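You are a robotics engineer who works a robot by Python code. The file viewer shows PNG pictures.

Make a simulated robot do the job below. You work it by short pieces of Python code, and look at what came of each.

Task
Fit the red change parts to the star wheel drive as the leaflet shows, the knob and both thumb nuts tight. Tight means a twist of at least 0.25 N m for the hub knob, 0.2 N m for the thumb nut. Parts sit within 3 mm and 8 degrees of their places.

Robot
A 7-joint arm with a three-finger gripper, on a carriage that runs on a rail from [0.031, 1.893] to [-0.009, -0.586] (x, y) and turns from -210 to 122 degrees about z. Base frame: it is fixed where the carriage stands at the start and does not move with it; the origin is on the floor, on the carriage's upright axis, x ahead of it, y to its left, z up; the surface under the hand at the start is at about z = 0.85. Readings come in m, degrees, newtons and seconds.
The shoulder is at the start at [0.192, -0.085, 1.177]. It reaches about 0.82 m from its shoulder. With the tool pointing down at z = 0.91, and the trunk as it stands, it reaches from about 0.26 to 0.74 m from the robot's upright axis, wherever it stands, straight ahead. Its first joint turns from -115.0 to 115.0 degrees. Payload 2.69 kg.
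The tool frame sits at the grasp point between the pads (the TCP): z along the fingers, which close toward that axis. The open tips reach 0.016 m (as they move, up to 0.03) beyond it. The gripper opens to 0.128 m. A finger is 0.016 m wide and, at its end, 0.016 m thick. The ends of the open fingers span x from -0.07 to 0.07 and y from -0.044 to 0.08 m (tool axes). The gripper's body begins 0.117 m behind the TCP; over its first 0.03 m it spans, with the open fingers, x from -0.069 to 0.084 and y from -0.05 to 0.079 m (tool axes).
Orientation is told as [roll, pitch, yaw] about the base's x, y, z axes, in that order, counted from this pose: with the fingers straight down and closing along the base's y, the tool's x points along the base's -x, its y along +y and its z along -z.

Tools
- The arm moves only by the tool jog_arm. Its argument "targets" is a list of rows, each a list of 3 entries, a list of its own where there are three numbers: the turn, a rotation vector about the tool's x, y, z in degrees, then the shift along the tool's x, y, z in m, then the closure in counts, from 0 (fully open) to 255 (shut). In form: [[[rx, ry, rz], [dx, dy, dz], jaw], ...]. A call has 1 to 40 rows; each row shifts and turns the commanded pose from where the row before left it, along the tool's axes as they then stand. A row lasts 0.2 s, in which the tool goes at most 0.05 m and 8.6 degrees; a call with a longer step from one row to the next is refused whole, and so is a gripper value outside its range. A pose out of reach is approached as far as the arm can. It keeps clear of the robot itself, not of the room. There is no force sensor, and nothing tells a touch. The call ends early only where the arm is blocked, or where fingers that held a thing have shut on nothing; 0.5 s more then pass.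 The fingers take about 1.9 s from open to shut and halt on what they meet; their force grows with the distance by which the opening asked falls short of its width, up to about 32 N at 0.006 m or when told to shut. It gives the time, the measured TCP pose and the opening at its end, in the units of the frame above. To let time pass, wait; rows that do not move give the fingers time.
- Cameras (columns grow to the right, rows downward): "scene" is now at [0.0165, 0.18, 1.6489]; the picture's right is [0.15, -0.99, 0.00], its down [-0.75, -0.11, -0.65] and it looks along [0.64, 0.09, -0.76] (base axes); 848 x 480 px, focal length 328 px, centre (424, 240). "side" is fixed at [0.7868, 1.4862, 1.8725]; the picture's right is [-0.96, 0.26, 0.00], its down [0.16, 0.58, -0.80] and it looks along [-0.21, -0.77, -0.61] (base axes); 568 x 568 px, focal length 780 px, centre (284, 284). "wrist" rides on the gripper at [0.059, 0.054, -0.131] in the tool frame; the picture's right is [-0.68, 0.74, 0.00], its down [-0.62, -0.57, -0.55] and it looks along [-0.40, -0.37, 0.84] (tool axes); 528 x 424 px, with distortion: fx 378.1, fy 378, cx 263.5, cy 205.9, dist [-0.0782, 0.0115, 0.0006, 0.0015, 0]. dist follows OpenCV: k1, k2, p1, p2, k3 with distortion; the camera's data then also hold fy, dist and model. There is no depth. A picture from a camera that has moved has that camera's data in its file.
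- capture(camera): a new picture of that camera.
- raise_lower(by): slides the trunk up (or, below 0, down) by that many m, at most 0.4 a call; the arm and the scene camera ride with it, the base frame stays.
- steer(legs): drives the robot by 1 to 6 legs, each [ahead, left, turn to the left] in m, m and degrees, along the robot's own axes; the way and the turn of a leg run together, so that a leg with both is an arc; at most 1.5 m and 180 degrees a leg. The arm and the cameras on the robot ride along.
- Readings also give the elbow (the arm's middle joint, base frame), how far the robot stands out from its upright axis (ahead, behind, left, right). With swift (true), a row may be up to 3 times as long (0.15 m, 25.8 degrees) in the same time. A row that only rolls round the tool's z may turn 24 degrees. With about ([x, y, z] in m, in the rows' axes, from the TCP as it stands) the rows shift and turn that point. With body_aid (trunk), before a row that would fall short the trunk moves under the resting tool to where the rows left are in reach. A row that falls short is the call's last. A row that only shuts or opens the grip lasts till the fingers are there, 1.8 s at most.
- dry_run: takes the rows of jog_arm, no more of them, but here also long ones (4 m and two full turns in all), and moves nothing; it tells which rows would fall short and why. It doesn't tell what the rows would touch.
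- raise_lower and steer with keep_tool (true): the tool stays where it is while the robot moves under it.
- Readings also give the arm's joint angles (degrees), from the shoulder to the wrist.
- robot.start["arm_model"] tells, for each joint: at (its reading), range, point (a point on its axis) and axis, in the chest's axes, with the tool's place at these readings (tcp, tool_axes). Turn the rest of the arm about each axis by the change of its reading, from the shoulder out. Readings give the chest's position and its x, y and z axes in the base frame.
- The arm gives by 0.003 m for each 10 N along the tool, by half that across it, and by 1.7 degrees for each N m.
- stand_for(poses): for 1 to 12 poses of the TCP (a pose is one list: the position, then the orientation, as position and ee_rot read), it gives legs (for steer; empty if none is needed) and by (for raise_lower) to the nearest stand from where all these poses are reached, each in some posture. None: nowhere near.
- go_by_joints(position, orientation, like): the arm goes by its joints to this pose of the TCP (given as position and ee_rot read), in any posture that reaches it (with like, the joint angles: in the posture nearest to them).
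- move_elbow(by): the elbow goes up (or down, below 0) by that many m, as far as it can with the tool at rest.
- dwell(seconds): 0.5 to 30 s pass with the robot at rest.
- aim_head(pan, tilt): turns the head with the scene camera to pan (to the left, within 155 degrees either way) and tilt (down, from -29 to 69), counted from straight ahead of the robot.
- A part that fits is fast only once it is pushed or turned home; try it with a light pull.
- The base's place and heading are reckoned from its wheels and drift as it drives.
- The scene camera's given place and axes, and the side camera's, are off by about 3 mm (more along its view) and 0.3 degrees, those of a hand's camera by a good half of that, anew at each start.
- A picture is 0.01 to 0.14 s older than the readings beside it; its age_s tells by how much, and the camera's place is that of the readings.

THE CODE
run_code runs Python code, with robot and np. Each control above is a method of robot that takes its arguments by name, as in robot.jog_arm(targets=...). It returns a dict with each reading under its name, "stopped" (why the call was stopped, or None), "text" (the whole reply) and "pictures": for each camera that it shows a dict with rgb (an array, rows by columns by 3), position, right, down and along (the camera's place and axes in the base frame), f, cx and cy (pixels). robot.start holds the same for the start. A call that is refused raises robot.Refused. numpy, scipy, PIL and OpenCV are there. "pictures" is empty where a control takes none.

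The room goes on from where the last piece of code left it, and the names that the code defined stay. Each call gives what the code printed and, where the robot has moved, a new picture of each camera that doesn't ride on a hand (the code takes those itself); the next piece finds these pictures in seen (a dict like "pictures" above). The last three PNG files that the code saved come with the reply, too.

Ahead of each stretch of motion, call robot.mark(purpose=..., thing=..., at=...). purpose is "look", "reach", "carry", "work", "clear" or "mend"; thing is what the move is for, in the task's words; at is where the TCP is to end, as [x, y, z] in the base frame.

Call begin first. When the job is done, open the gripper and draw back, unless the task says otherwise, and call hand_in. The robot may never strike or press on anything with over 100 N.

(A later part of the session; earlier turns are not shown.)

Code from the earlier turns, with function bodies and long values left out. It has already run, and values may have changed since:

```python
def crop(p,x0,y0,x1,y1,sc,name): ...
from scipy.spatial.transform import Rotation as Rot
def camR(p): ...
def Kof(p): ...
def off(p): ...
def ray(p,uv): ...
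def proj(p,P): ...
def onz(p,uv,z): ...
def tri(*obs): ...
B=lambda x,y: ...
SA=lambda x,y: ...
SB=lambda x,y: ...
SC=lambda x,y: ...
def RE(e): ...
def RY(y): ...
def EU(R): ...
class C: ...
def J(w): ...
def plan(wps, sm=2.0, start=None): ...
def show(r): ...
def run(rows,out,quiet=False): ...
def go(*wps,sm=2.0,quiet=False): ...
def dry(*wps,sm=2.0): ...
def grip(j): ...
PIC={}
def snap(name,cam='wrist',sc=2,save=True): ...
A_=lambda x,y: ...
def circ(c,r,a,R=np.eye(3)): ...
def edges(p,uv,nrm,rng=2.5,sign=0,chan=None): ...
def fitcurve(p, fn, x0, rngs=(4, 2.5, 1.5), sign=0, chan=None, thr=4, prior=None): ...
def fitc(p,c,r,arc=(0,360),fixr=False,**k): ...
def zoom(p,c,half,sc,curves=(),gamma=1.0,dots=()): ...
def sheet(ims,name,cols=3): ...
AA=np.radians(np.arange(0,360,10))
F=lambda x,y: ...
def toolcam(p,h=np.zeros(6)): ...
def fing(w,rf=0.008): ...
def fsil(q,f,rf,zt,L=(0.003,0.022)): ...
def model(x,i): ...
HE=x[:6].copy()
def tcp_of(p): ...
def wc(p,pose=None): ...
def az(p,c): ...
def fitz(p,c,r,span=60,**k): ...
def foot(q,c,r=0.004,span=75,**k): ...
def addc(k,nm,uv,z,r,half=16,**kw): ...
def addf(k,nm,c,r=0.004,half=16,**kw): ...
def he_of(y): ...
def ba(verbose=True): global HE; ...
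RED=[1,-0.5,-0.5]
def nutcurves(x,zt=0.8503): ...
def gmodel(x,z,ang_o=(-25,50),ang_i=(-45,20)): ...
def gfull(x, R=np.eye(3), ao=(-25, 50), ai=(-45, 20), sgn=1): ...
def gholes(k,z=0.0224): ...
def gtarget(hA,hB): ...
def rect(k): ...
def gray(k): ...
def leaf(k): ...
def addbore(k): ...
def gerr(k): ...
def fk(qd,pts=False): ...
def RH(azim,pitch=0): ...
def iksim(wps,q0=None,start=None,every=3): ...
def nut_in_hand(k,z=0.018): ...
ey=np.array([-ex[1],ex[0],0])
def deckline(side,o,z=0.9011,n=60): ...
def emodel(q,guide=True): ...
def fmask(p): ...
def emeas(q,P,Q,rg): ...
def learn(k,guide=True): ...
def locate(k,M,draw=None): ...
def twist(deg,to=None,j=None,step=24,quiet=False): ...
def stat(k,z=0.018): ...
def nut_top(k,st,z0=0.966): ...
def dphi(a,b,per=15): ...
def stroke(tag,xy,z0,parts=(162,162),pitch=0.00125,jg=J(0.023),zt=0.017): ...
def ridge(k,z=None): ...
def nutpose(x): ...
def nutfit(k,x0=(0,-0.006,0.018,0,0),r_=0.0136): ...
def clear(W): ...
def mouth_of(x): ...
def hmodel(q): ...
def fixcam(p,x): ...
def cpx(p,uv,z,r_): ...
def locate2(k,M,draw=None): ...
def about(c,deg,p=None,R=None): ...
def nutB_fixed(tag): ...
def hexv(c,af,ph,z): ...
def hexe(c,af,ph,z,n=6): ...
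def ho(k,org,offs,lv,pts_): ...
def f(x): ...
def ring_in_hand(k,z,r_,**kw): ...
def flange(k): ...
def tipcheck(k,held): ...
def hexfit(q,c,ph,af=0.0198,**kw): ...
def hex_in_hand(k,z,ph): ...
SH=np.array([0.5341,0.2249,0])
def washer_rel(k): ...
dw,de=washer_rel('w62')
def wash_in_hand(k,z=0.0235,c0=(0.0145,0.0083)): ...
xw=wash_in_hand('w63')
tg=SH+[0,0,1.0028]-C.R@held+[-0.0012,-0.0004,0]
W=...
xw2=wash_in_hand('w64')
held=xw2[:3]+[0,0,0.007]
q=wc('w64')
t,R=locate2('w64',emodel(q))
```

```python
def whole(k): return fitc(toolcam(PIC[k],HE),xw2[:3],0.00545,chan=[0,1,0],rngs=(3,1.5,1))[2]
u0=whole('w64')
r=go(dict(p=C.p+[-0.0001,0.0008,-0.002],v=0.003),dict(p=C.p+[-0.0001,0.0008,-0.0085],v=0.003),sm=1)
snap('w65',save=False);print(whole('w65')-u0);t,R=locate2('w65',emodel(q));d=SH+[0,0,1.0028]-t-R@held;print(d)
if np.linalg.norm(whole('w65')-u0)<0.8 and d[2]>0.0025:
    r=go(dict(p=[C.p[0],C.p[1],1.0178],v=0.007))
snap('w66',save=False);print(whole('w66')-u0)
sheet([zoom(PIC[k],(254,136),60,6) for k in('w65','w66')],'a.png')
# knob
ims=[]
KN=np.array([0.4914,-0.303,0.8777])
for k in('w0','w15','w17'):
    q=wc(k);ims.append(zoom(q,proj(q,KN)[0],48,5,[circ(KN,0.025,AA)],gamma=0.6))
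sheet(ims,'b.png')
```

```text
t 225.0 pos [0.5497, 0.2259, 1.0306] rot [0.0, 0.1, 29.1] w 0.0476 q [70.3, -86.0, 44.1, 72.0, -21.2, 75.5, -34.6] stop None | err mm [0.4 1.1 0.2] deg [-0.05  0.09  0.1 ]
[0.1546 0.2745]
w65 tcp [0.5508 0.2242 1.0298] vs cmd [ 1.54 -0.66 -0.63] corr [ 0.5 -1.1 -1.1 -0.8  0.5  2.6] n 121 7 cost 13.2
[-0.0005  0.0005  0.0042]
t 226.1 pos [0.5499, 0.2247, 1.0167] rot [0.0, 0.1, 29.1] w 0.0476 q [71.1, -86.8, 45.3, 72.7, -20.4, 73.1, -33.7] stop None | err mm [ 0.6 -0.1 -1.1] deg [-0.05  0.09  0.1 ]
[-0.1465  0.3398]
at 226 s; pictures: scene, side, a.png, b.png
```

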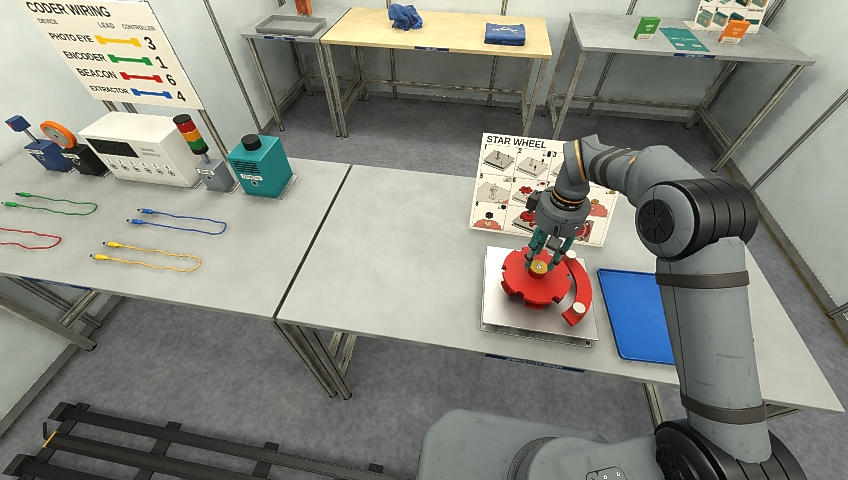

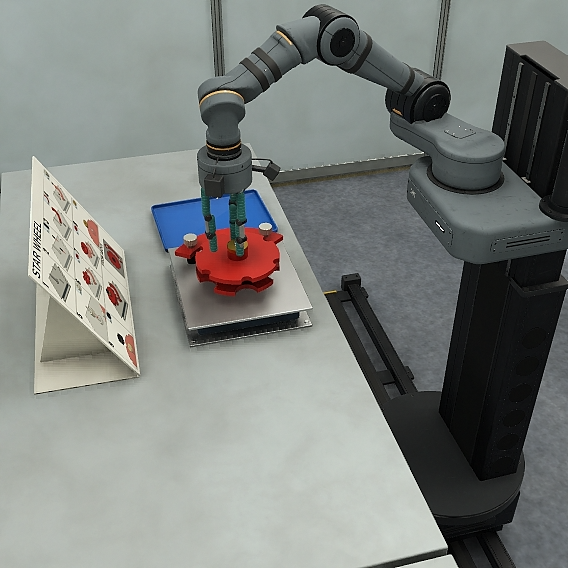

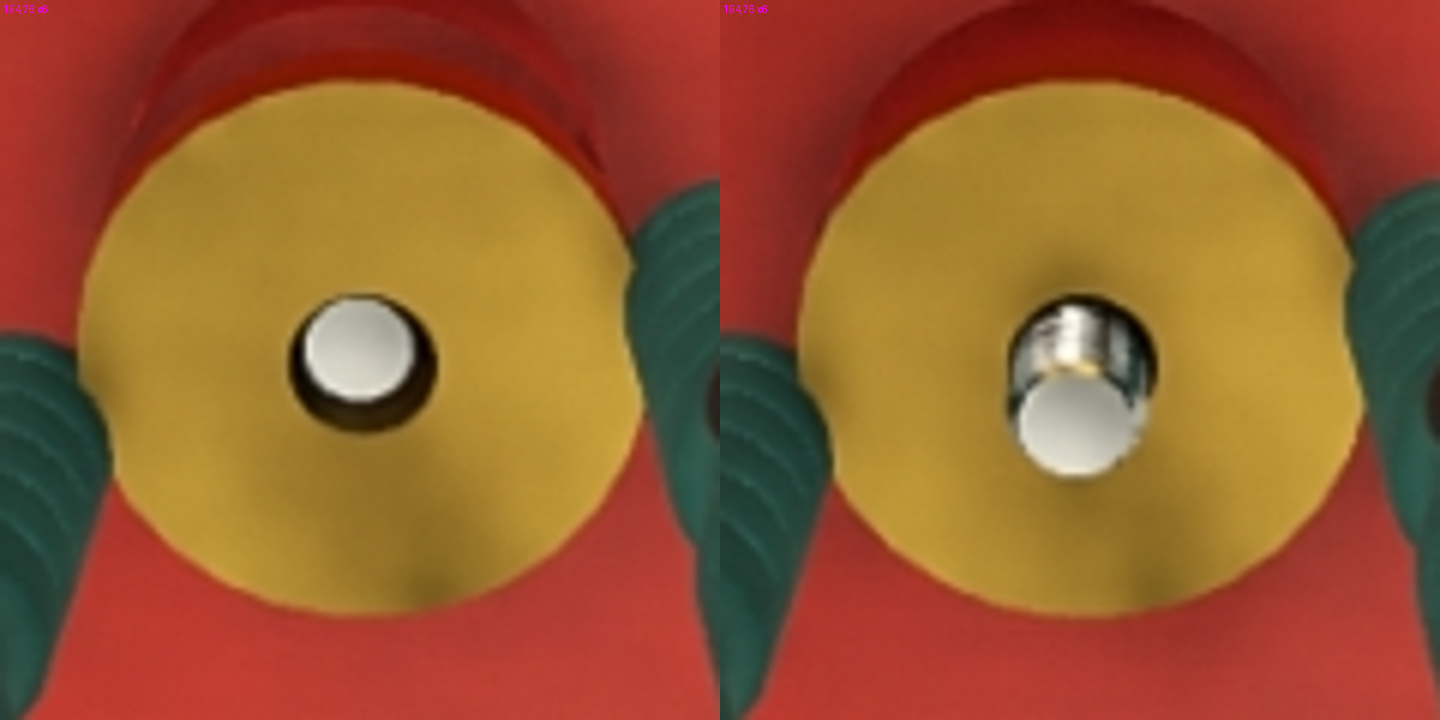

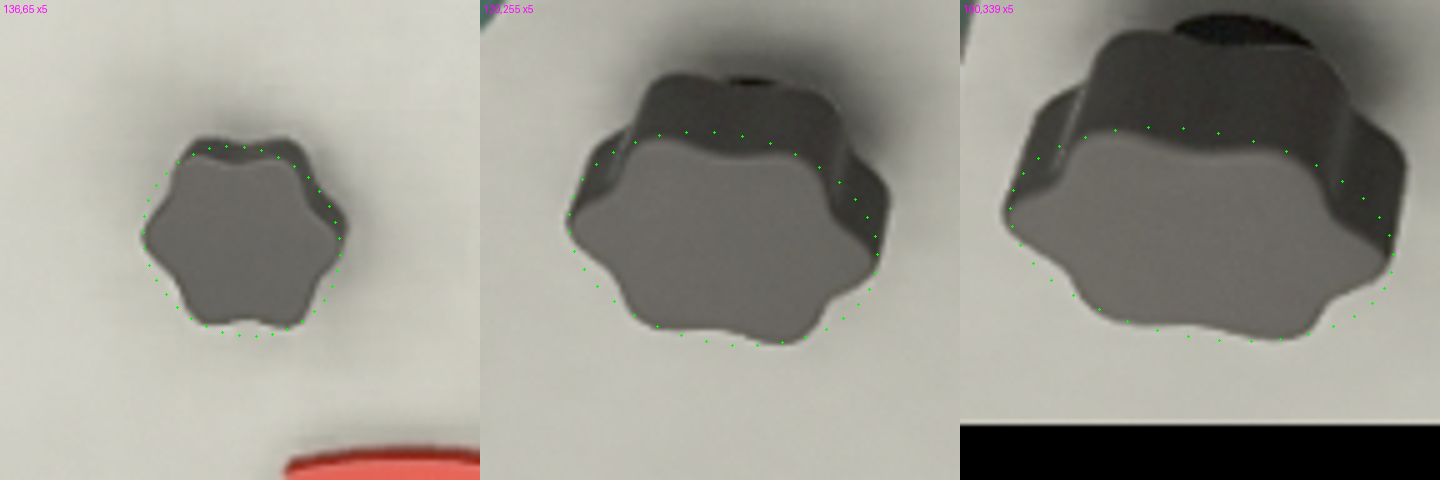

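```python
def kshape(c,ph,sh,a): 
    r_=sh[0]+sh[1]*np.cos(6*(a-ph))+sh[2]*np.cos(12*(a-ph));return np.array(c)+r_[:,None]*np.stack([np.cos(a),np.sin(a),0*a],1)
A3=np.radians(np.arange(0,360,3));obs=[]
for k in('w0','w15','w17'):
    q=wc(k);x,e,n=fitcurve(q,lambda x:(kshape([x[0],x[1],KN[2]],x[2],x[3:],A3),kshape([x[0],x[1],KN[2]],x[2],x[3:],A3+.002)),[KN[0],KN[1],np.radians(47),0.023,0.002,0],rngs=(3,2,1.2));print(k,x,np.degrees(x[2]),e,n);obs.append((q,proj(q,[x[0],x[1],KN[2]])[0]))
    if k=='w15': KS=x[3:];kph=np.degrees(x[2])
KN,e=tri(*obs);print(KN,e)
robot.mark(purpose='clear',thing='washer',at=[C.p[0],C.p[1],1.06])
grip(J(0.064));r=go(dict(p=[C.p[0],C.p[1],1.06],v=0.03))
snap('w67',sc=1.5)
robot.mark(purpose='reach',thing='hub knob',at=[KN[0],KN[1],0.889])
r=robot.steer(legs=[[-0.0019,-0.12,0]]);C.r=r;C.p=np.array(r['position'],float);C.R=RE(r['ee_rot']);show(r);print(r['robot x, y, heading'])
W=[dict(p=[KN[0]+0.005,KN[1]+0.03,1.0],R=RY(kph+52),v=0.047),dict(p=[KN[0],KN[1],0.945],R=RY(kph+60),v=0.03)]
dry(*W,dict(p=[KN[0],KN[1],0.889]))
b=np.array([0.003,0.13,0]);iksim([{**w_,'p':np.array(w_['p'])-b} for w_ in W],start=(C.p-b,C.R,C.j),every=5)
```

```text
w0 [ 0.4911 -0.3023  0.787   0.0236  0.002   0.0001] 45.09269894166046 0.07587696912862434 91
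w15 [ 0.4904 -0.303   0.787   0.0227  0.0022  0.0001] 45.08921823579584 0.18536447822484511 117
w17 [ 0.49   -0.3024  0.789   0.0228  0.0022  0.0001] 45.20378841369381 0.17691036831502333 116
[ 0.491  -0.3025  0.8782] [0.0003 0.0005 0.0002]
t 226.8 pos [0.5498, 0.2247, 1.0167] rot [0.0, 0.1, 29.1] w 0.0642 q [71.1, -86.8, 45.3, 72.7, -20.4, 73.1, -33.7] stop None | err mm [ 0.5 -0.1 -1.1] deg [-0.05  0.09  0.1 ]
t 228.1 pos [0.5484, 0.2263, 1.0599] rot [0.0, 0.0, 29.1] w 0.0642 q [67.9, -83.4, 40.4, 71.9, -22.9, 80.1, -36.4] stop None | err mm [-0.9  1.5 -0.1] deg [0.  0.  0.1]
t 229.6 pos [0.5468, 0.1065, 1.059] rot [0.0, 0.1, 29.1] w 0.0642 q [67.9, -83.3, 40.4, 71.9, -22.9, 80.2, -36.5] stop None | err mm [0. 0. 0.] deg [0. 0. 0.]
[-0.0012, 0.1359, 0.2]
15 rows: every row is in reach
0 [ 0.542 -0.035  1.057] [ 69. -83.  40.  73. -23.  80. -39.]
5 [ 0.515 -0.238  1.026] [ 82. -71.  42.  76. -20.  72. -99.]
10 [ 0.49  -0.419  0.97 ] [  80.  -47.   57.   61.  -21.   74. -155.]
12 [ 0.488 -0.432  0.945] [  80.  -45.   60.   59.  -20.   72. -160.]
at 230 s; pictures: scene, side, w67.png
```

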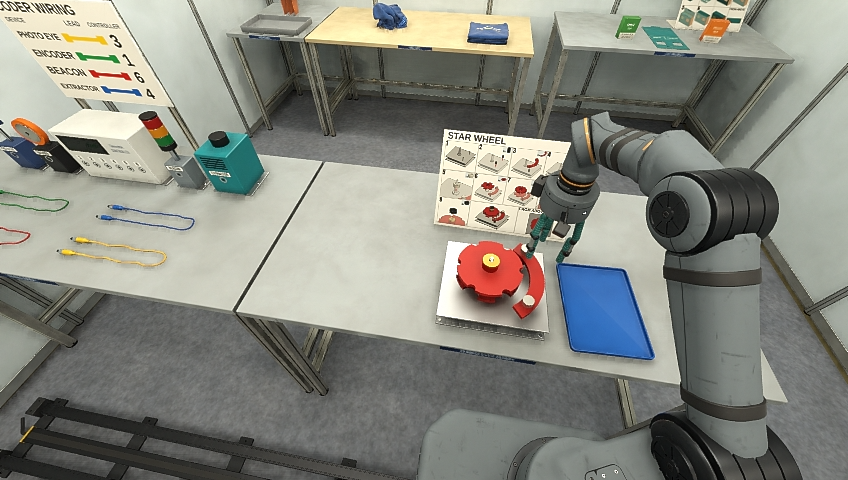

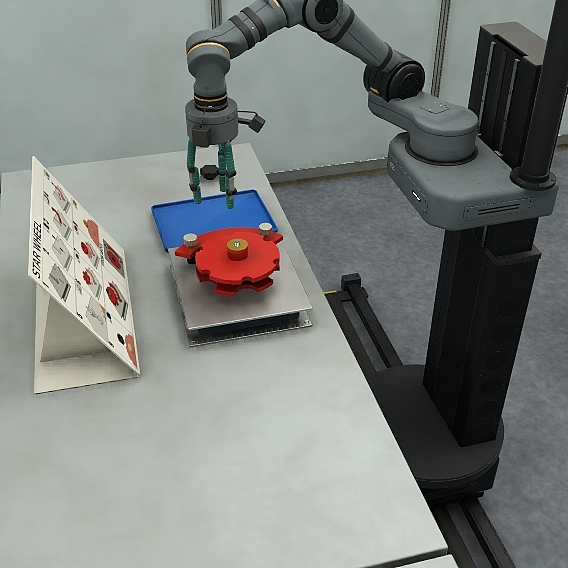

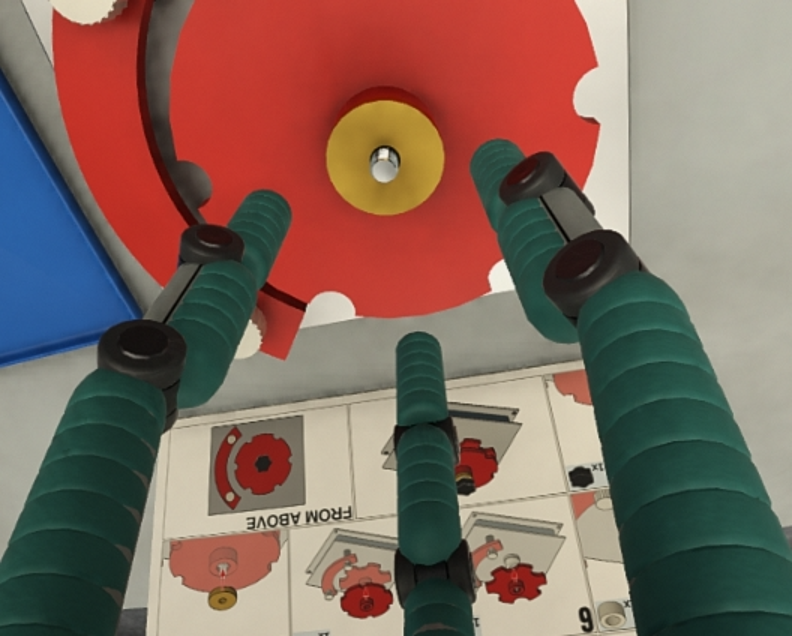

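```python
r=go(*W)
def kfit(q,c,ph,rngs=(6,3,1.5),**kw):
    x,e,n=fitcurve(q,lambda x:(kshape([x[0],x[1],c[2]],x[2],KS,A3),kshape([x[0],x[1],c[2]],x[2],KS,A3+.002)),[c[0],c[1],np.radians(ph)],rngs=rngs,**kw);return np.array([x[0],x[1],c[2]]),np.degrees(x[2]),round(e,2),n
snap('w68',save=False);q=wc('w68');o=kfit(q,KN,kph,rngs=(8,5,3,1.5));print(o,o[0]-q['tcp']);ims=[zoom(q,(262,140),70,5,[kshape(o[0],np.radians(o[1]),KS,A3)],gamma=0.6)]
if o[2]<0.3:
    t=o[0]-0.5*(q['tcp']-C.p)
    r=go(dict(p=[t[0],t[1],0.92],R=RY(o[1]+60),v=0.02),dict(p=[t[0],t[1],0.891],v=0.015))
    snap('w69',save=False);q2=wc('w69');o2=kfit(q2,o[0],o[1]);print(o2,o2[0]-q2['tcp']);ims.append(zoom(q2,(262,170),70,5,[kshape(o2[0],np.radians(o2[1]),KS,A3)],gamma=0.6));zh=q2['tcp'][2]-KN[2]
    if np.linalg.norm((o2[0]-q2['tcp'])[:2])<0.003:
        grip(255);snap('w70',save=False);q3=toolcam(PIC['w70'],HE);o3=kfit(q3,[0,0,zh],0,rngs=(3,2,1.2));print(o3);ims.append(zoom(q3,(262,170),70,5,[kshape(o3[0],np.radians(o3[1]),KS,A3)],gamma=0.6))
sheet(ims,'a.png',2)
```

```text
t 232.7 pos [0.4916, -0.3018, 0.9472] rot [-0.2, 0.0, 105.2] w 0.0642 q [78.7, -43.2, 60.8, 58.2, -19.7, 71.5, -160.5] stop None | err mm [0.6 0.7 2.2] deg [ 0.05 -0.19  0.11]
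(array([ 0.4917, -0.3015,  0.8782]), np.float64(45.40828886349043), np.float64(0.26), 107) [-0.0007  0.0003 -0.0697]
t 234.1 pos [0.4925, -0.3013, 0.8938] rot [-0.1, 0.1, 105.4] w 0.0642 q [79.0, -43.6, 67.1, 58.3, -17.1, 63.8, -158.2] stop None | err mm [1.5 0.6 2.8] deg [-0.07 -0.12 -0.01]
(array([ 0.4907, -0.3027,  0.8782]), np.float64(45.52506147010275), np.float64(0.35), 108) [-0.0011 -0.002  -0.0146]
t 235.3 pos [0.4924, -0.3013, 0.894] rot [-0.2, 0.1, 105.4] w 0.0479 q [79.0, -43.7, 67.1, 58.4, -17.1, 63.8, -158.2] stop None | err mm [1.4 0.6 3. ] deg [-0.04 -0.22 -0.01]
(array([0.0005, 0.0001, 0.0146]), np.float64(3.895308832920686), np.float64(0.35), 88)
at 235 s; pictures: scene, side, a.png
```

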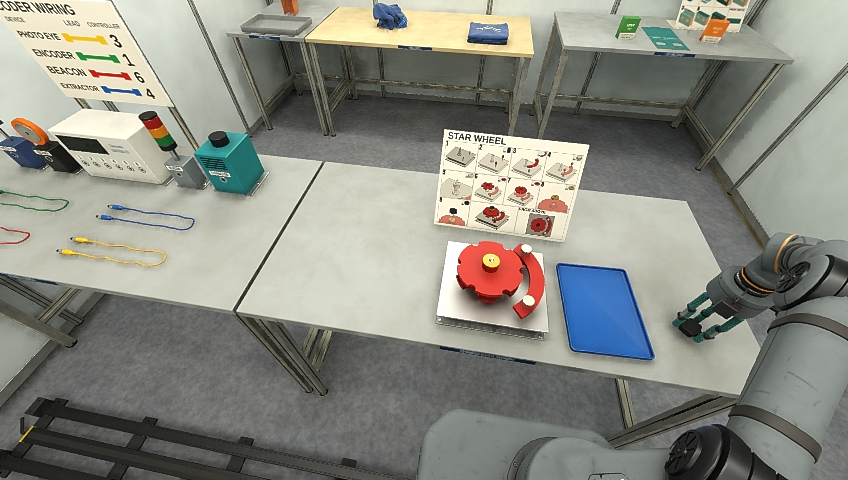

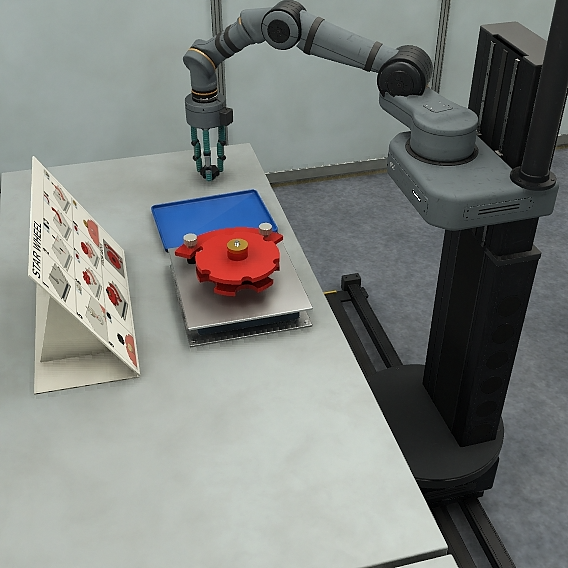

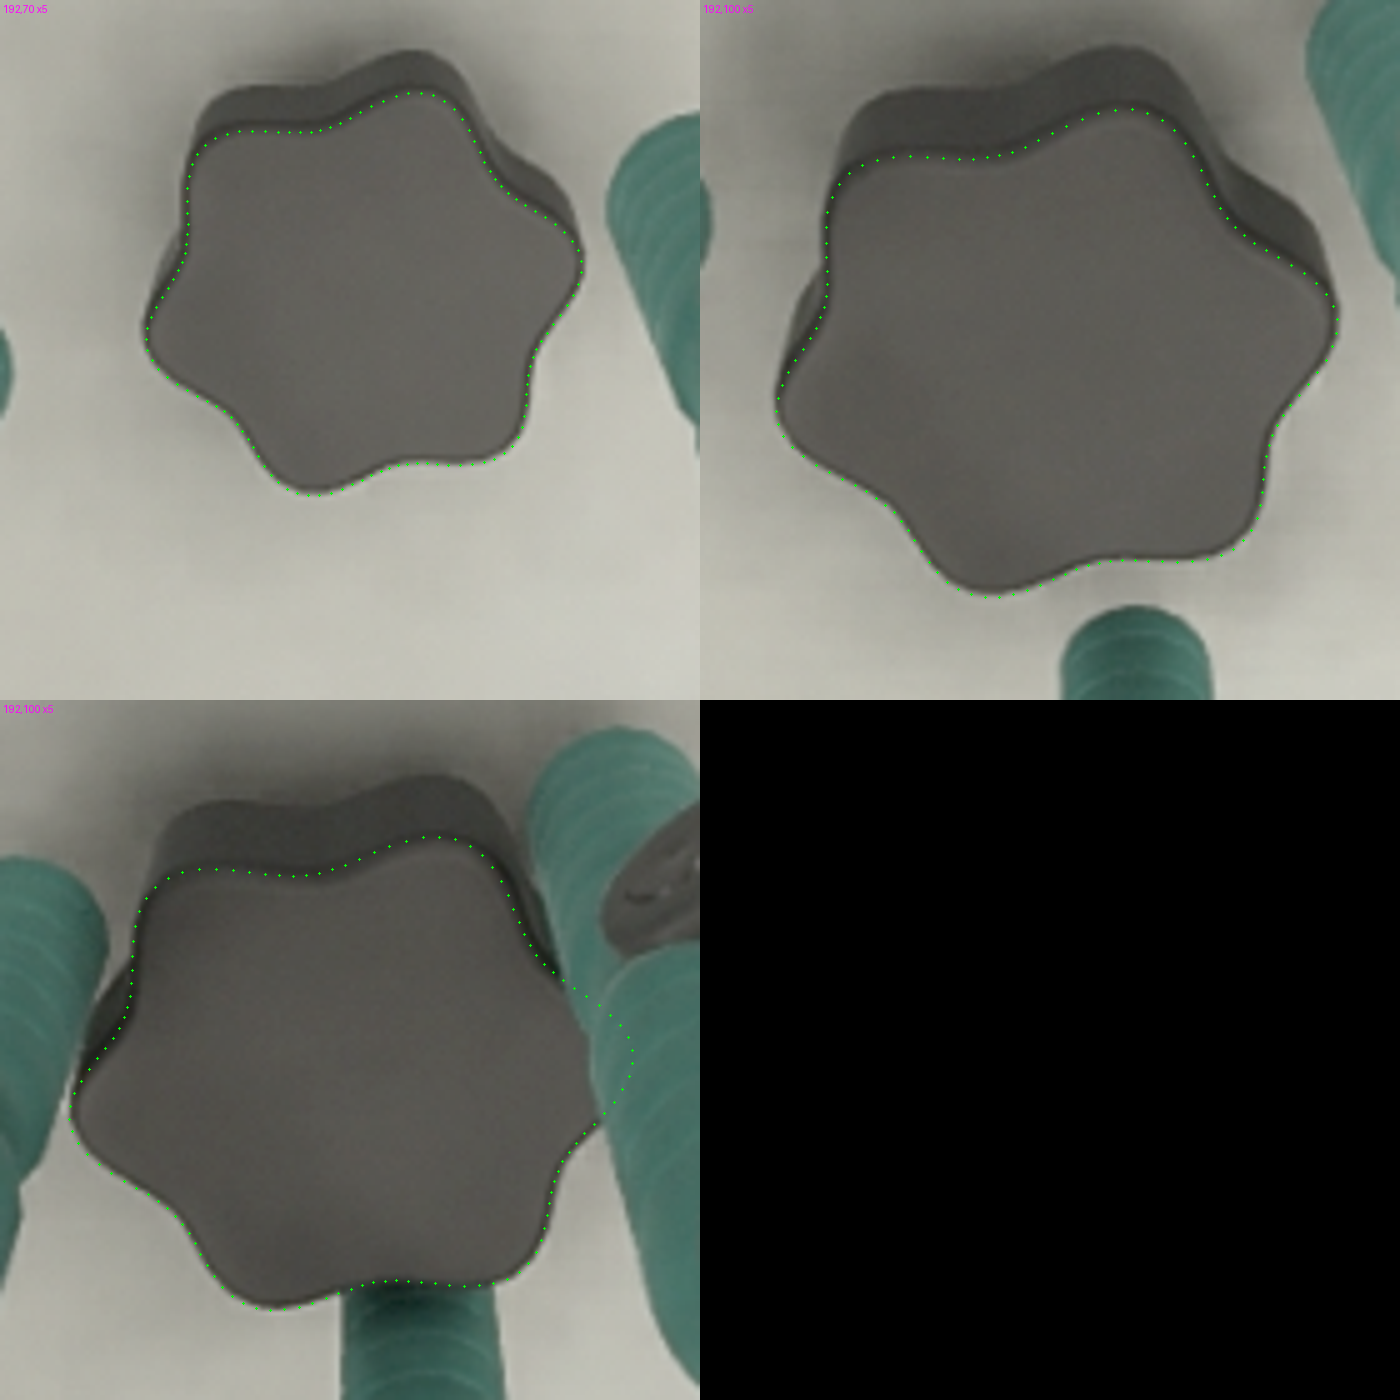

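```python
C.p=C.p+[0.0008,0.0004,0.002]
robot.mark(purpose='carry',thing='hub knob',at=[SH[0],SH[1],1.045])
W=[dict(p=C.p+[0,0,0.06],v=0.03),dict(p=[0.515,-0.03,1.10],R=RY(137),v=0.047),dict(p=[SH[0],SH[1],1.112],R=RY(166),v=0.047)]
dry(*W);r=go(*W);print(r['text'])
snap('w71',sc=2.5);zh=0.0158;o3=kfit(toolcam(PIC['w71'],HE),[0,0,zh],4,rngs=(3,2,1.2));print(o3);held=o3[0]+[0,0,0.0277]
q=wc('w71');o=fitc(q,SH+[0,0,1.0028],0.004,fixr=True,rngs=(4,2,1.2));print(o,o[0]-q['tcp']-q['R']@held,q['tcp']-C.p)
zoom(q,(262,110),40,9,[circ(o[0],0.004,AA)]).save('a.png')
```

```text
17 rows: every row is in reach
t 239.2 pos [0.5367, 0.2265, 1.1109] rot [0.2, 0.3, 166.0] w 0.0479 q [50.3, -80.0, 35.1, 69.1, -26.9, 90.2, -163.0] stop None | err mm [ 2.6  1.6 -1.1] deg [-0.27 -0.24 -0.  ]
clock: 239.2
position: [0.5367, 0.2265, 1.1109]
ee_rot: [0.2, 0.3, 166.0]
gripper_width: 0.0479
joint angles: [50.3, -80.0, 35.1, 69.1, -26.9, 90.2, -163.0]
elbow: [0.3296, 0.1098, 1.4154]
joints allow a turn about the tool's z of: [360.0, -10.0]
trunk travel left (down, up): [-0.816, 0.174]
robot x, y, heading: [-0.0012, 0.1354, 0.2]
stands out: [0.599, 0.218, 1.97, 0.934]
chest position: [0.0019, 0.1363, 1.1991]
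chest axes: [[1.0, 0.0, 0.0], [0.0, 1.0, -0.0001], [0.0, 0.0001, 1.0]]
head pan, tilt: [8.4, 49.6]
(array([-0.0003, -0.0005,  0.0158]), np.float64(4.719964537909667), np.float64(0.23), 85)
(array([0.534 , 0.2252, 1.0028]), np.float64(0.004), array([267.1204, 110.1912]), np.float64(0.15), 55) [-0.0024 -0.0015 -0.0653] [ 0.0023  0.0013 -0.0004]
at 239 s; pictures: scene, side, w71.png, a.png
```

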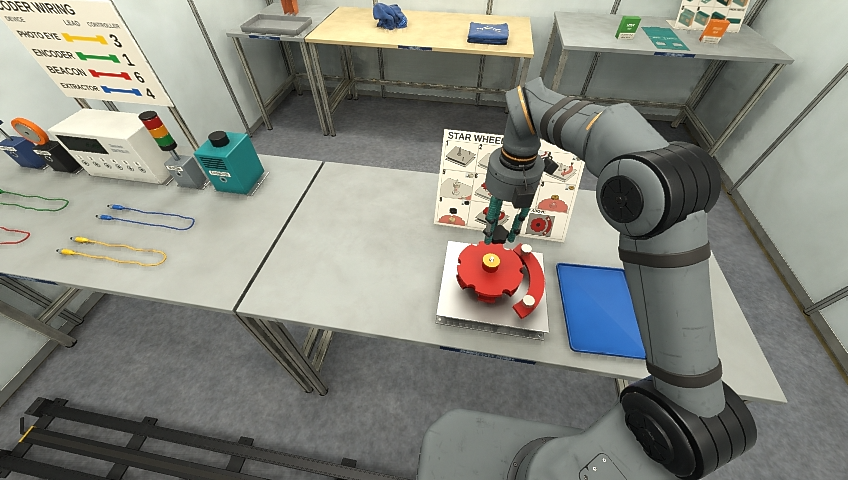

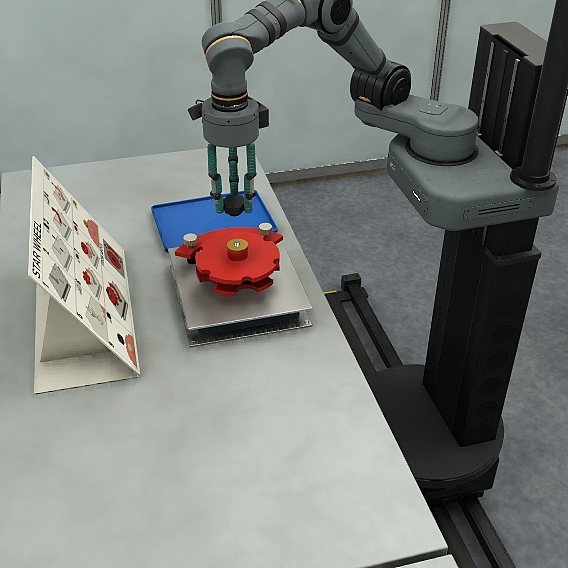

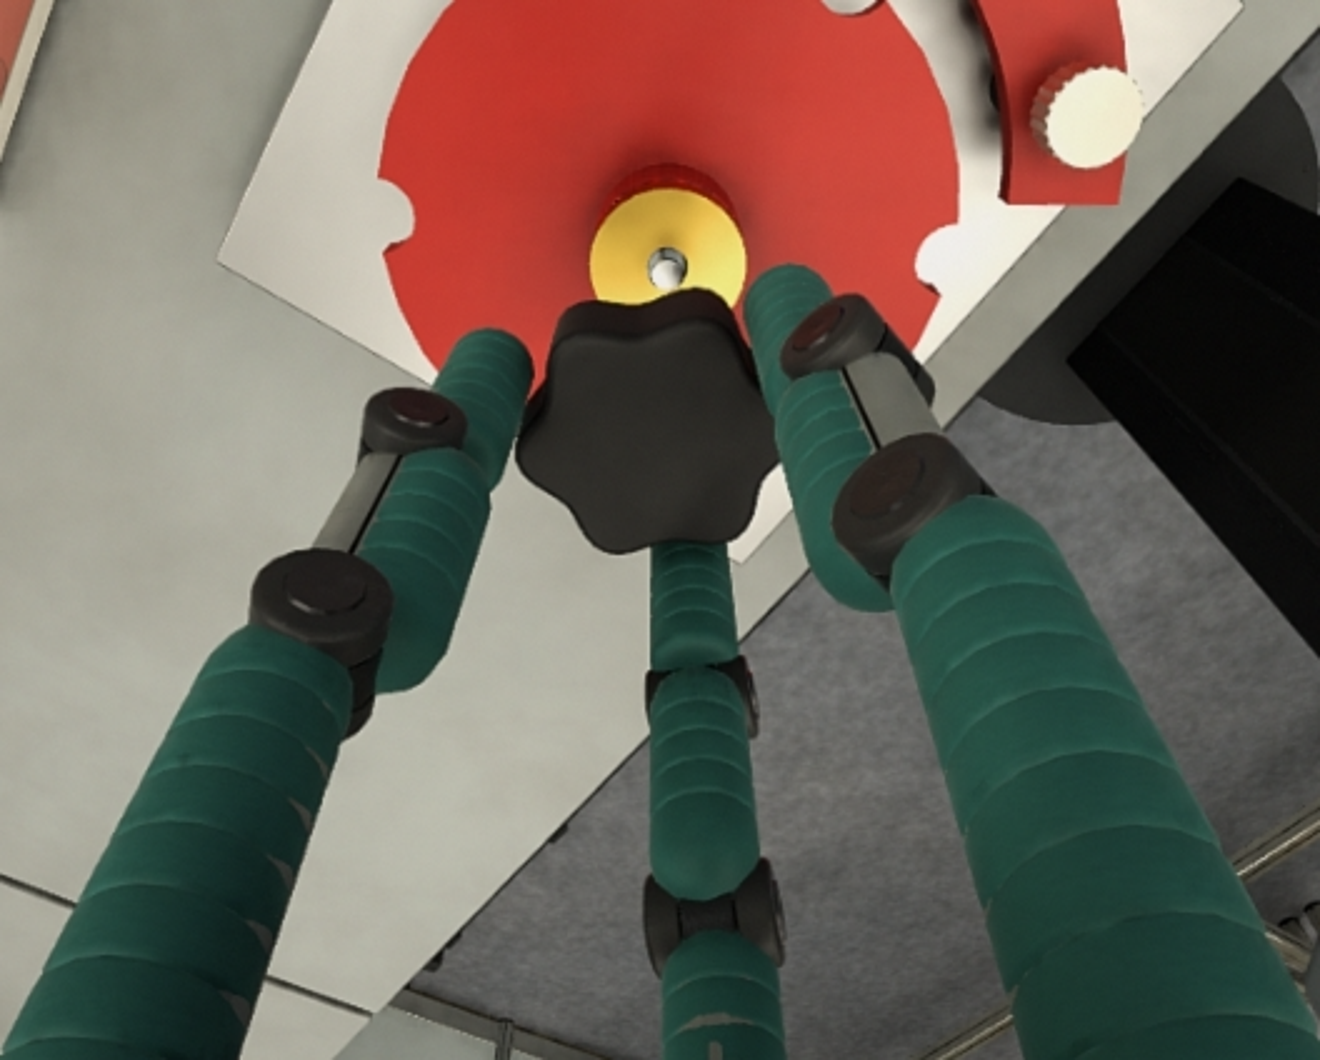

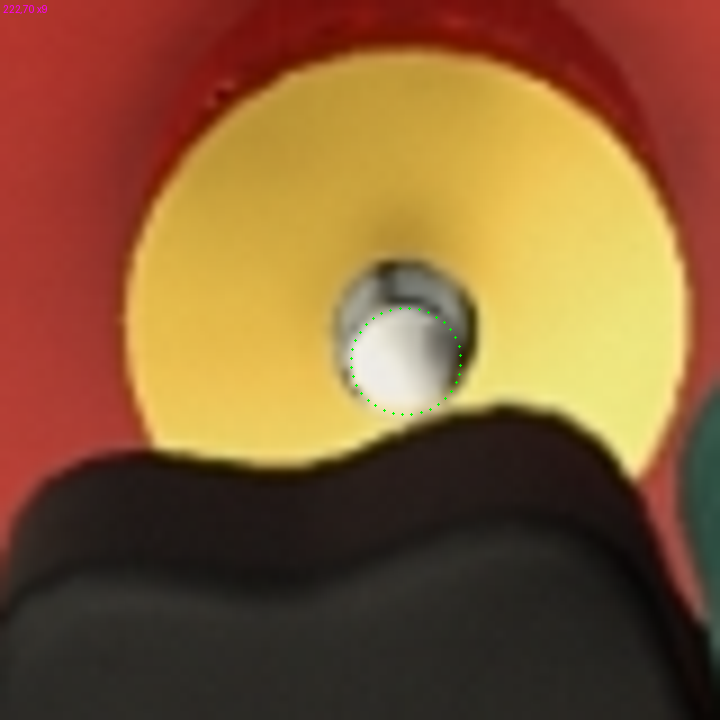

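```python
TIP=o[0].copy();ow=fitc(q,SH+[0,0,0.969],0.083,chan=RED,rngs=(6,3,1.5),thr=30);print('rim',ow)
def emodel2(q):
    a=np.radians(np.arange(0,360,2.5));L=[deckline('N',-0.1235),deckline('F',0.1235),deckline('L',0.1165),(circ(ow[0],ow[1],a),circ(ow[0],ow[1],a+.002))]
    return np.concatenate([a for a,b in L]),np.concatenate([b for a,b in L])
def learn2(k):
    q=wc(k);P,Q=emodel2(q);e,n,m=emeas(q,P,Q,2.5);P2=np.array([onz(q,u,p_[2]) for u,p_ in zip(e[m],P[m])]);return P2,P2+(Q-P)[m]
MK=learn2('w71')
r=go(dict(p=[C.p[0]-0.0019,C.p[1]-0.0012,1.075],v=0.022),dict(p=[C.p[0]-0.0019,C.p[1]-0.0012,1.0498],v=0.014))
snap('w72',save=False);t,R=locate2('w72',MK,'a.png');d=TIP-t-R@held;print(d)
q=wc('w72');print(fitc(q,ow[0],ow[1],chan=RED,rngs=(4,2,1.5),thr=30))
```

```text
rim (array([0.534 , 0.2249, 0.969 ]), np.float64(0.08451310275538328), array([267.1396,  94.699 ]), np.float64(0.12), 24)
t 240.6 pos [0.5328, 0.2236, 1.0479] rot [0.2, 0.3, 165.9] w 0.0479 q [55.9, -85.7, 40.6, 74.5, -21.7, 76.5, -157.5] stop None | err mm [ 0.6 -0.1 -1.9] deg [-0.27 -0.24 -0.1 ]
w72 tcp [0.533  0.2239 1.0486] vs cmd [ 0.79  0.19 -1.23] corr [ 0.4  0.4  0.1  0.3 -0.1  0. ] n 112 0 cost 2.2
[ 0.0011  0.0008 -0.0023]
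(array([0.534 , 0.2249, 0.969 ]), np.float64(0.08456682771538614), array([260.5728, 126.166 ]), np.float64(0.12), 29)
at 241 s; pictures: scene, side, a.png
```

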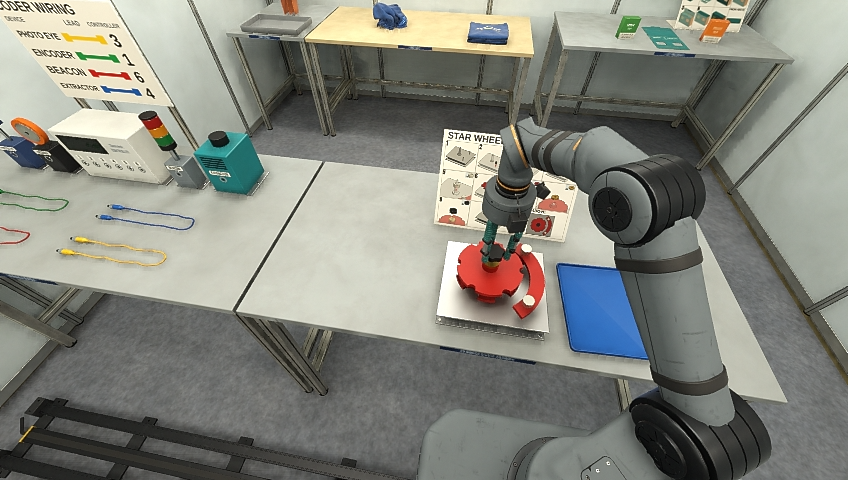

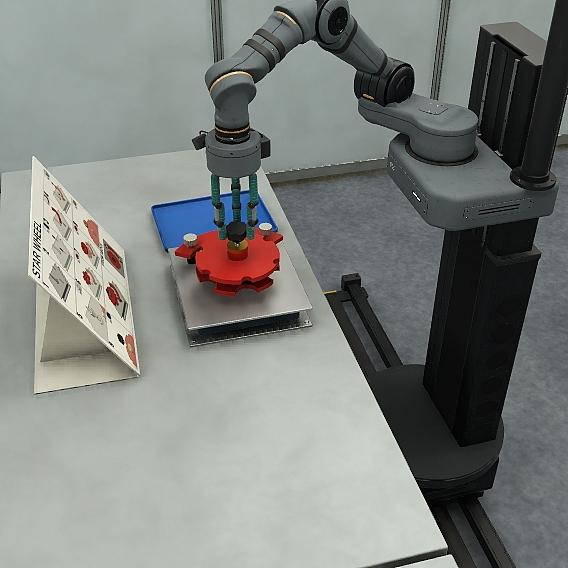

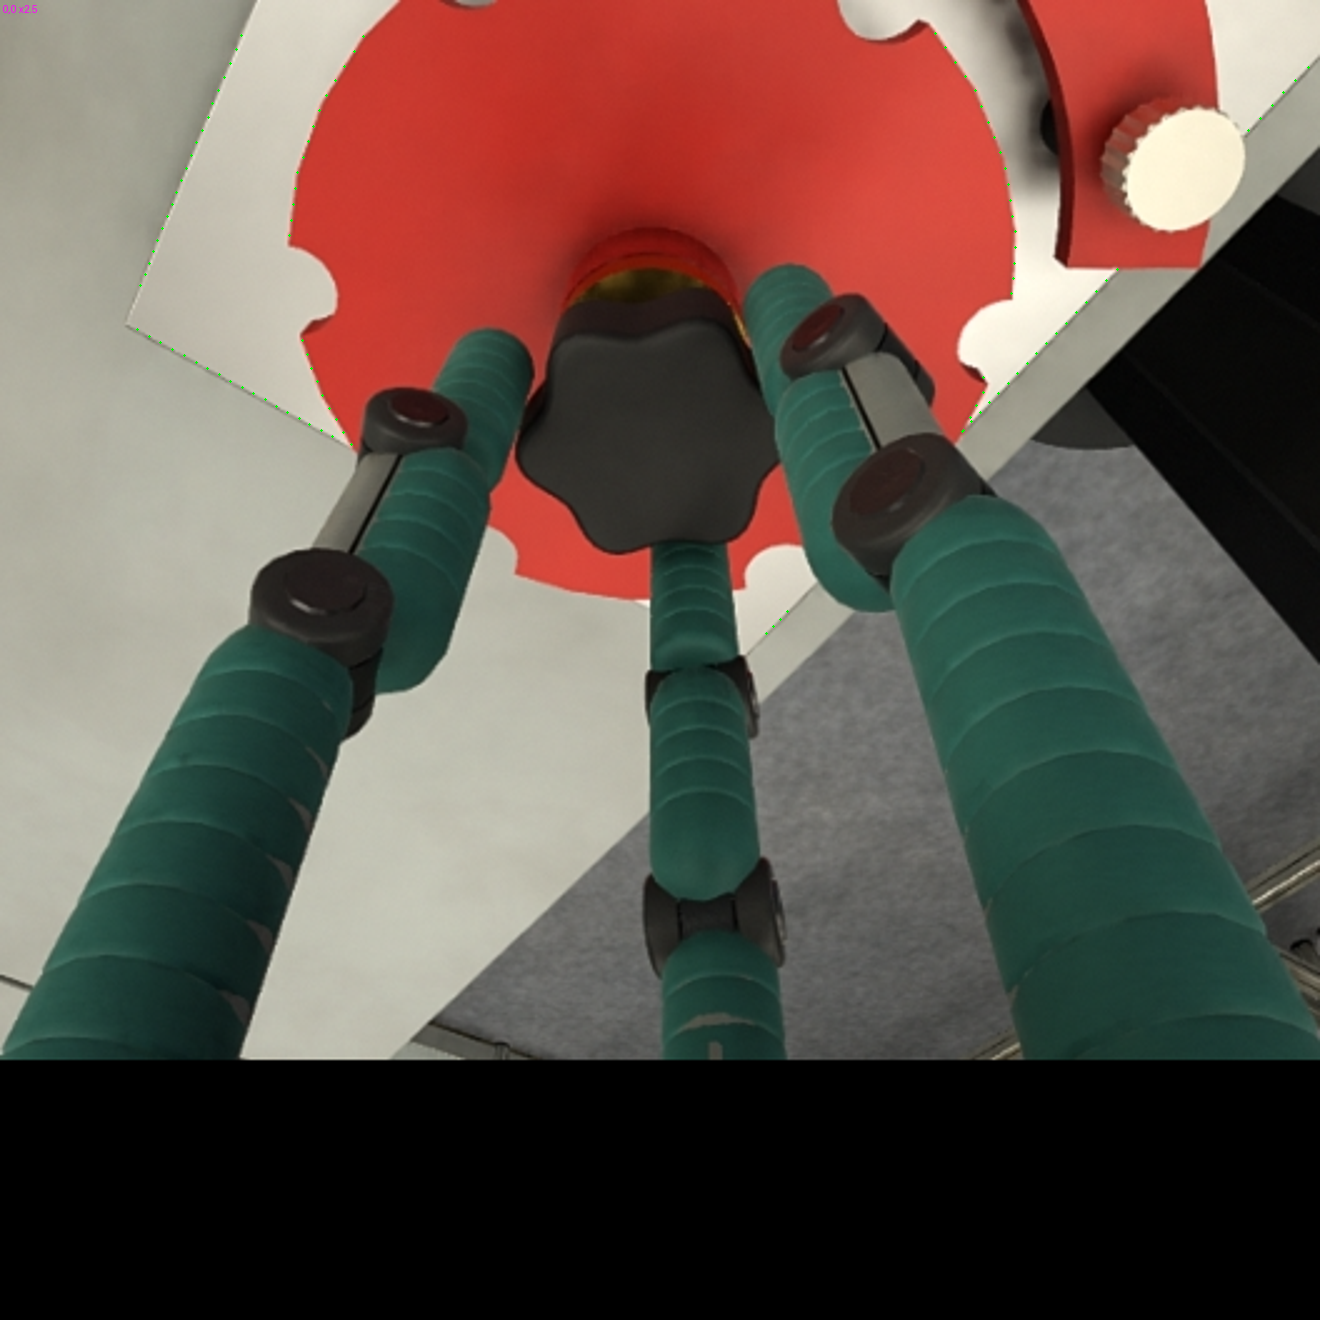

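```python
r=go(dict(p=C.p+[0.0008,0.0006,-0.0015],v=0.003),dict(p=C.p+[0.0008,0.0006,-0.005],R=RY(160),v=0.003),sm=1)
snap('w73',save=False);t,R=locate2('w73',MK);d=TIP-t-R@held;print(d);print(kfit(toolcam(PIC['w73'],HE),[0,0,zh],4,rngs=(3,2,1.2)))
```

```text
t 241.5 pos [0.5339, 0.2245, 1.0423] rot [0.1, 0.1, 160.0] w 0.0479 q [55.9, -85.8, 41.3, 74.3, -21.4, 75.9, -151.5] stop None | err mm [ 0.9  0.2 -2.5] deg [-0.13 -0.06 -0.  ]
w73 tcp [0.5341 0.2251 1.0432] vs cmd [ 1.1   0.83 -1.62] corr [ 0.2  0.3  0.9  0.5 -0.3  0.2] n 106 0 cost 2.7
[-0.     -0.0005  0.0031]
(array([-0.0003, -0.0005,  0.0158]), np.float64(5.103206193957447), np.float64(0.3), 94)
at 242 s; pictures: scene, side
```

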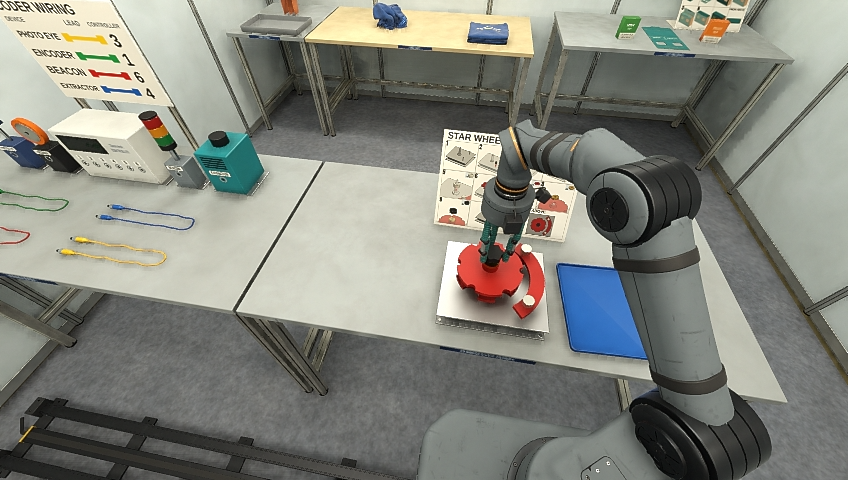

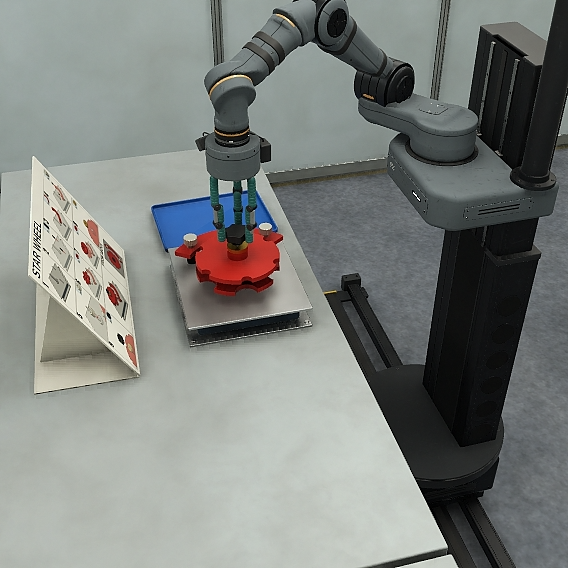

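```python
robot.mark(purpose='work',thing='hub knob',at=[SH[0],SH[1],1.037])
KX=(0.5333,0.2243)
def kstat(k,ph0):
    p=snap(k,save=False);t,R=tcp_of(p);q=toolcam(p,HE)
    def score(o):
        P=kshape(o[0],np.radians(o[1]),KS,A3);uv=proj(q,P);tt=proj(q,kshape(o[0],np.radians(o[1]),KS,A3+.002))-uv;tt/=np.linalg.norm(tt,axis=1)[:,None];return np.minimum(edges(q,uv,np.stack([-tt[:,1],tt[:,0]],1),1.0)[1],15).sum()
    o=max([kfit(q,[-0.0003,-0.0005,zh],p0,rngs=(4,2,1.2)) for p0 in ph0+np.arange(0,60,12)],key=score)
    lag=np.degrees(Rot.from_matrix(R@C.R.T).as_rotvec()[2])
    print('  ',k,'z',round(t[2],4),'xyz-cmd',np.round((t-C.p)*1e3,1),'lag',round(lag,2),'j7',C.r['joint angles'][6],'w',C.r['gripper_width'],'knob',o[0][:2],round(o[1]%60,1),C.r['stopped']);return lag,o[1]%60
def ktop(k,ph):
    t,R=locate2(k,MK);q=wc(k);o=kfit(toolcam(PIC[k],HE),[-0.0003,-0.0005,zh],ph,rngs=(5,2,1.2));u=proj(toolcam(PIC[k],HE),o[0])[0];o_,d_=ray(q,u);s_=((TIP[:2]-o_[:2])@d_[:2])/(d_[:2]@d_[:2]);print('   knob top',o_+s_*d_)
ktop('w73',5)
for i,(dg,z) in enumerate(((120,1.0422),(186,1.0414))):
    twist(dg,[KX[0],KX[1],z],quiet=True);lag,ph=kstat('m%d'%i,5)
    if lag>0.6 or C.r['stopped']: break
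else:
    grip(J(0.06));twist(-312,[KX[0],KX[1],1.0425]);lag,ph=kstat('mo',5);ktop('mo',ph)
sheet([zoom(PIC[k],(262,170),70,4,gamma=0.7) for k in('w73','m0','m1','mo') if k in PIC],'a.png',2)
```

```text
w73 tcp [0.5341 0.2251 1.0432] vs cmd [ 1.1   0.83 -1.62] corr [ 0.2  0.3  0.9  0.5 -0.3  0.2] n 106 0 cost 2.7
   knob top [0.5342 0.2253 1.0281]
   m0 z 1.0423 xyz-cmd [0.8 0.7 0.1] lag 0.01 j7 -32.8 w 0.0479 knob [-0.0002 -0.0004] 4.7 None
   m1 z 1.0409 xyz-cmd [ 0.6  0.1 -0.5] lag -0.2 j7 146.6 w 0.0479 knob [-0.0002 -0.0003] 3.7 None
t 245.8 pos [0.5327, 0.2247, 1.0379] rot [0.1, 0.1, -146.2] w 0.0609 q [76.3, -105.5, 57.1, 43.3, -28.8, 95.1, 146.8] stop None | err mm [-0.6  0.4 -3.5] deg [-0.03 -0.14 -0.2 ]
t 248.9 pos [0.5332, 0.2248, 1.0405] rot [-0.2, 0.0, 166.3] w 0.0609 q [56.4, -86.2, 41.5, 74.7, -20.9, 75.0, -157.6] stop None | err mm [-0.1  0.5 -2. ] deg [ 0.19 -0.05  0.3 ]
   mo z 1.0403 xyz-cmd [-0.5 -0.  -2.2] lag 0.3 j7 -157.6 w 0.0609 knob [-0.001  -0.0011] 16.9 None
mo tcp [0.534  0.2247 1.0405] vs cmd [ 0.7   0.42 -1.95] corr [ 1.2  0.4  0.2 -0.3 -0.4 -0.9] n 91 0 cost 3.4
   knob top [0.5345 0.2255 1.0265]
at 249 s; pictures: scene, side, a.png
```

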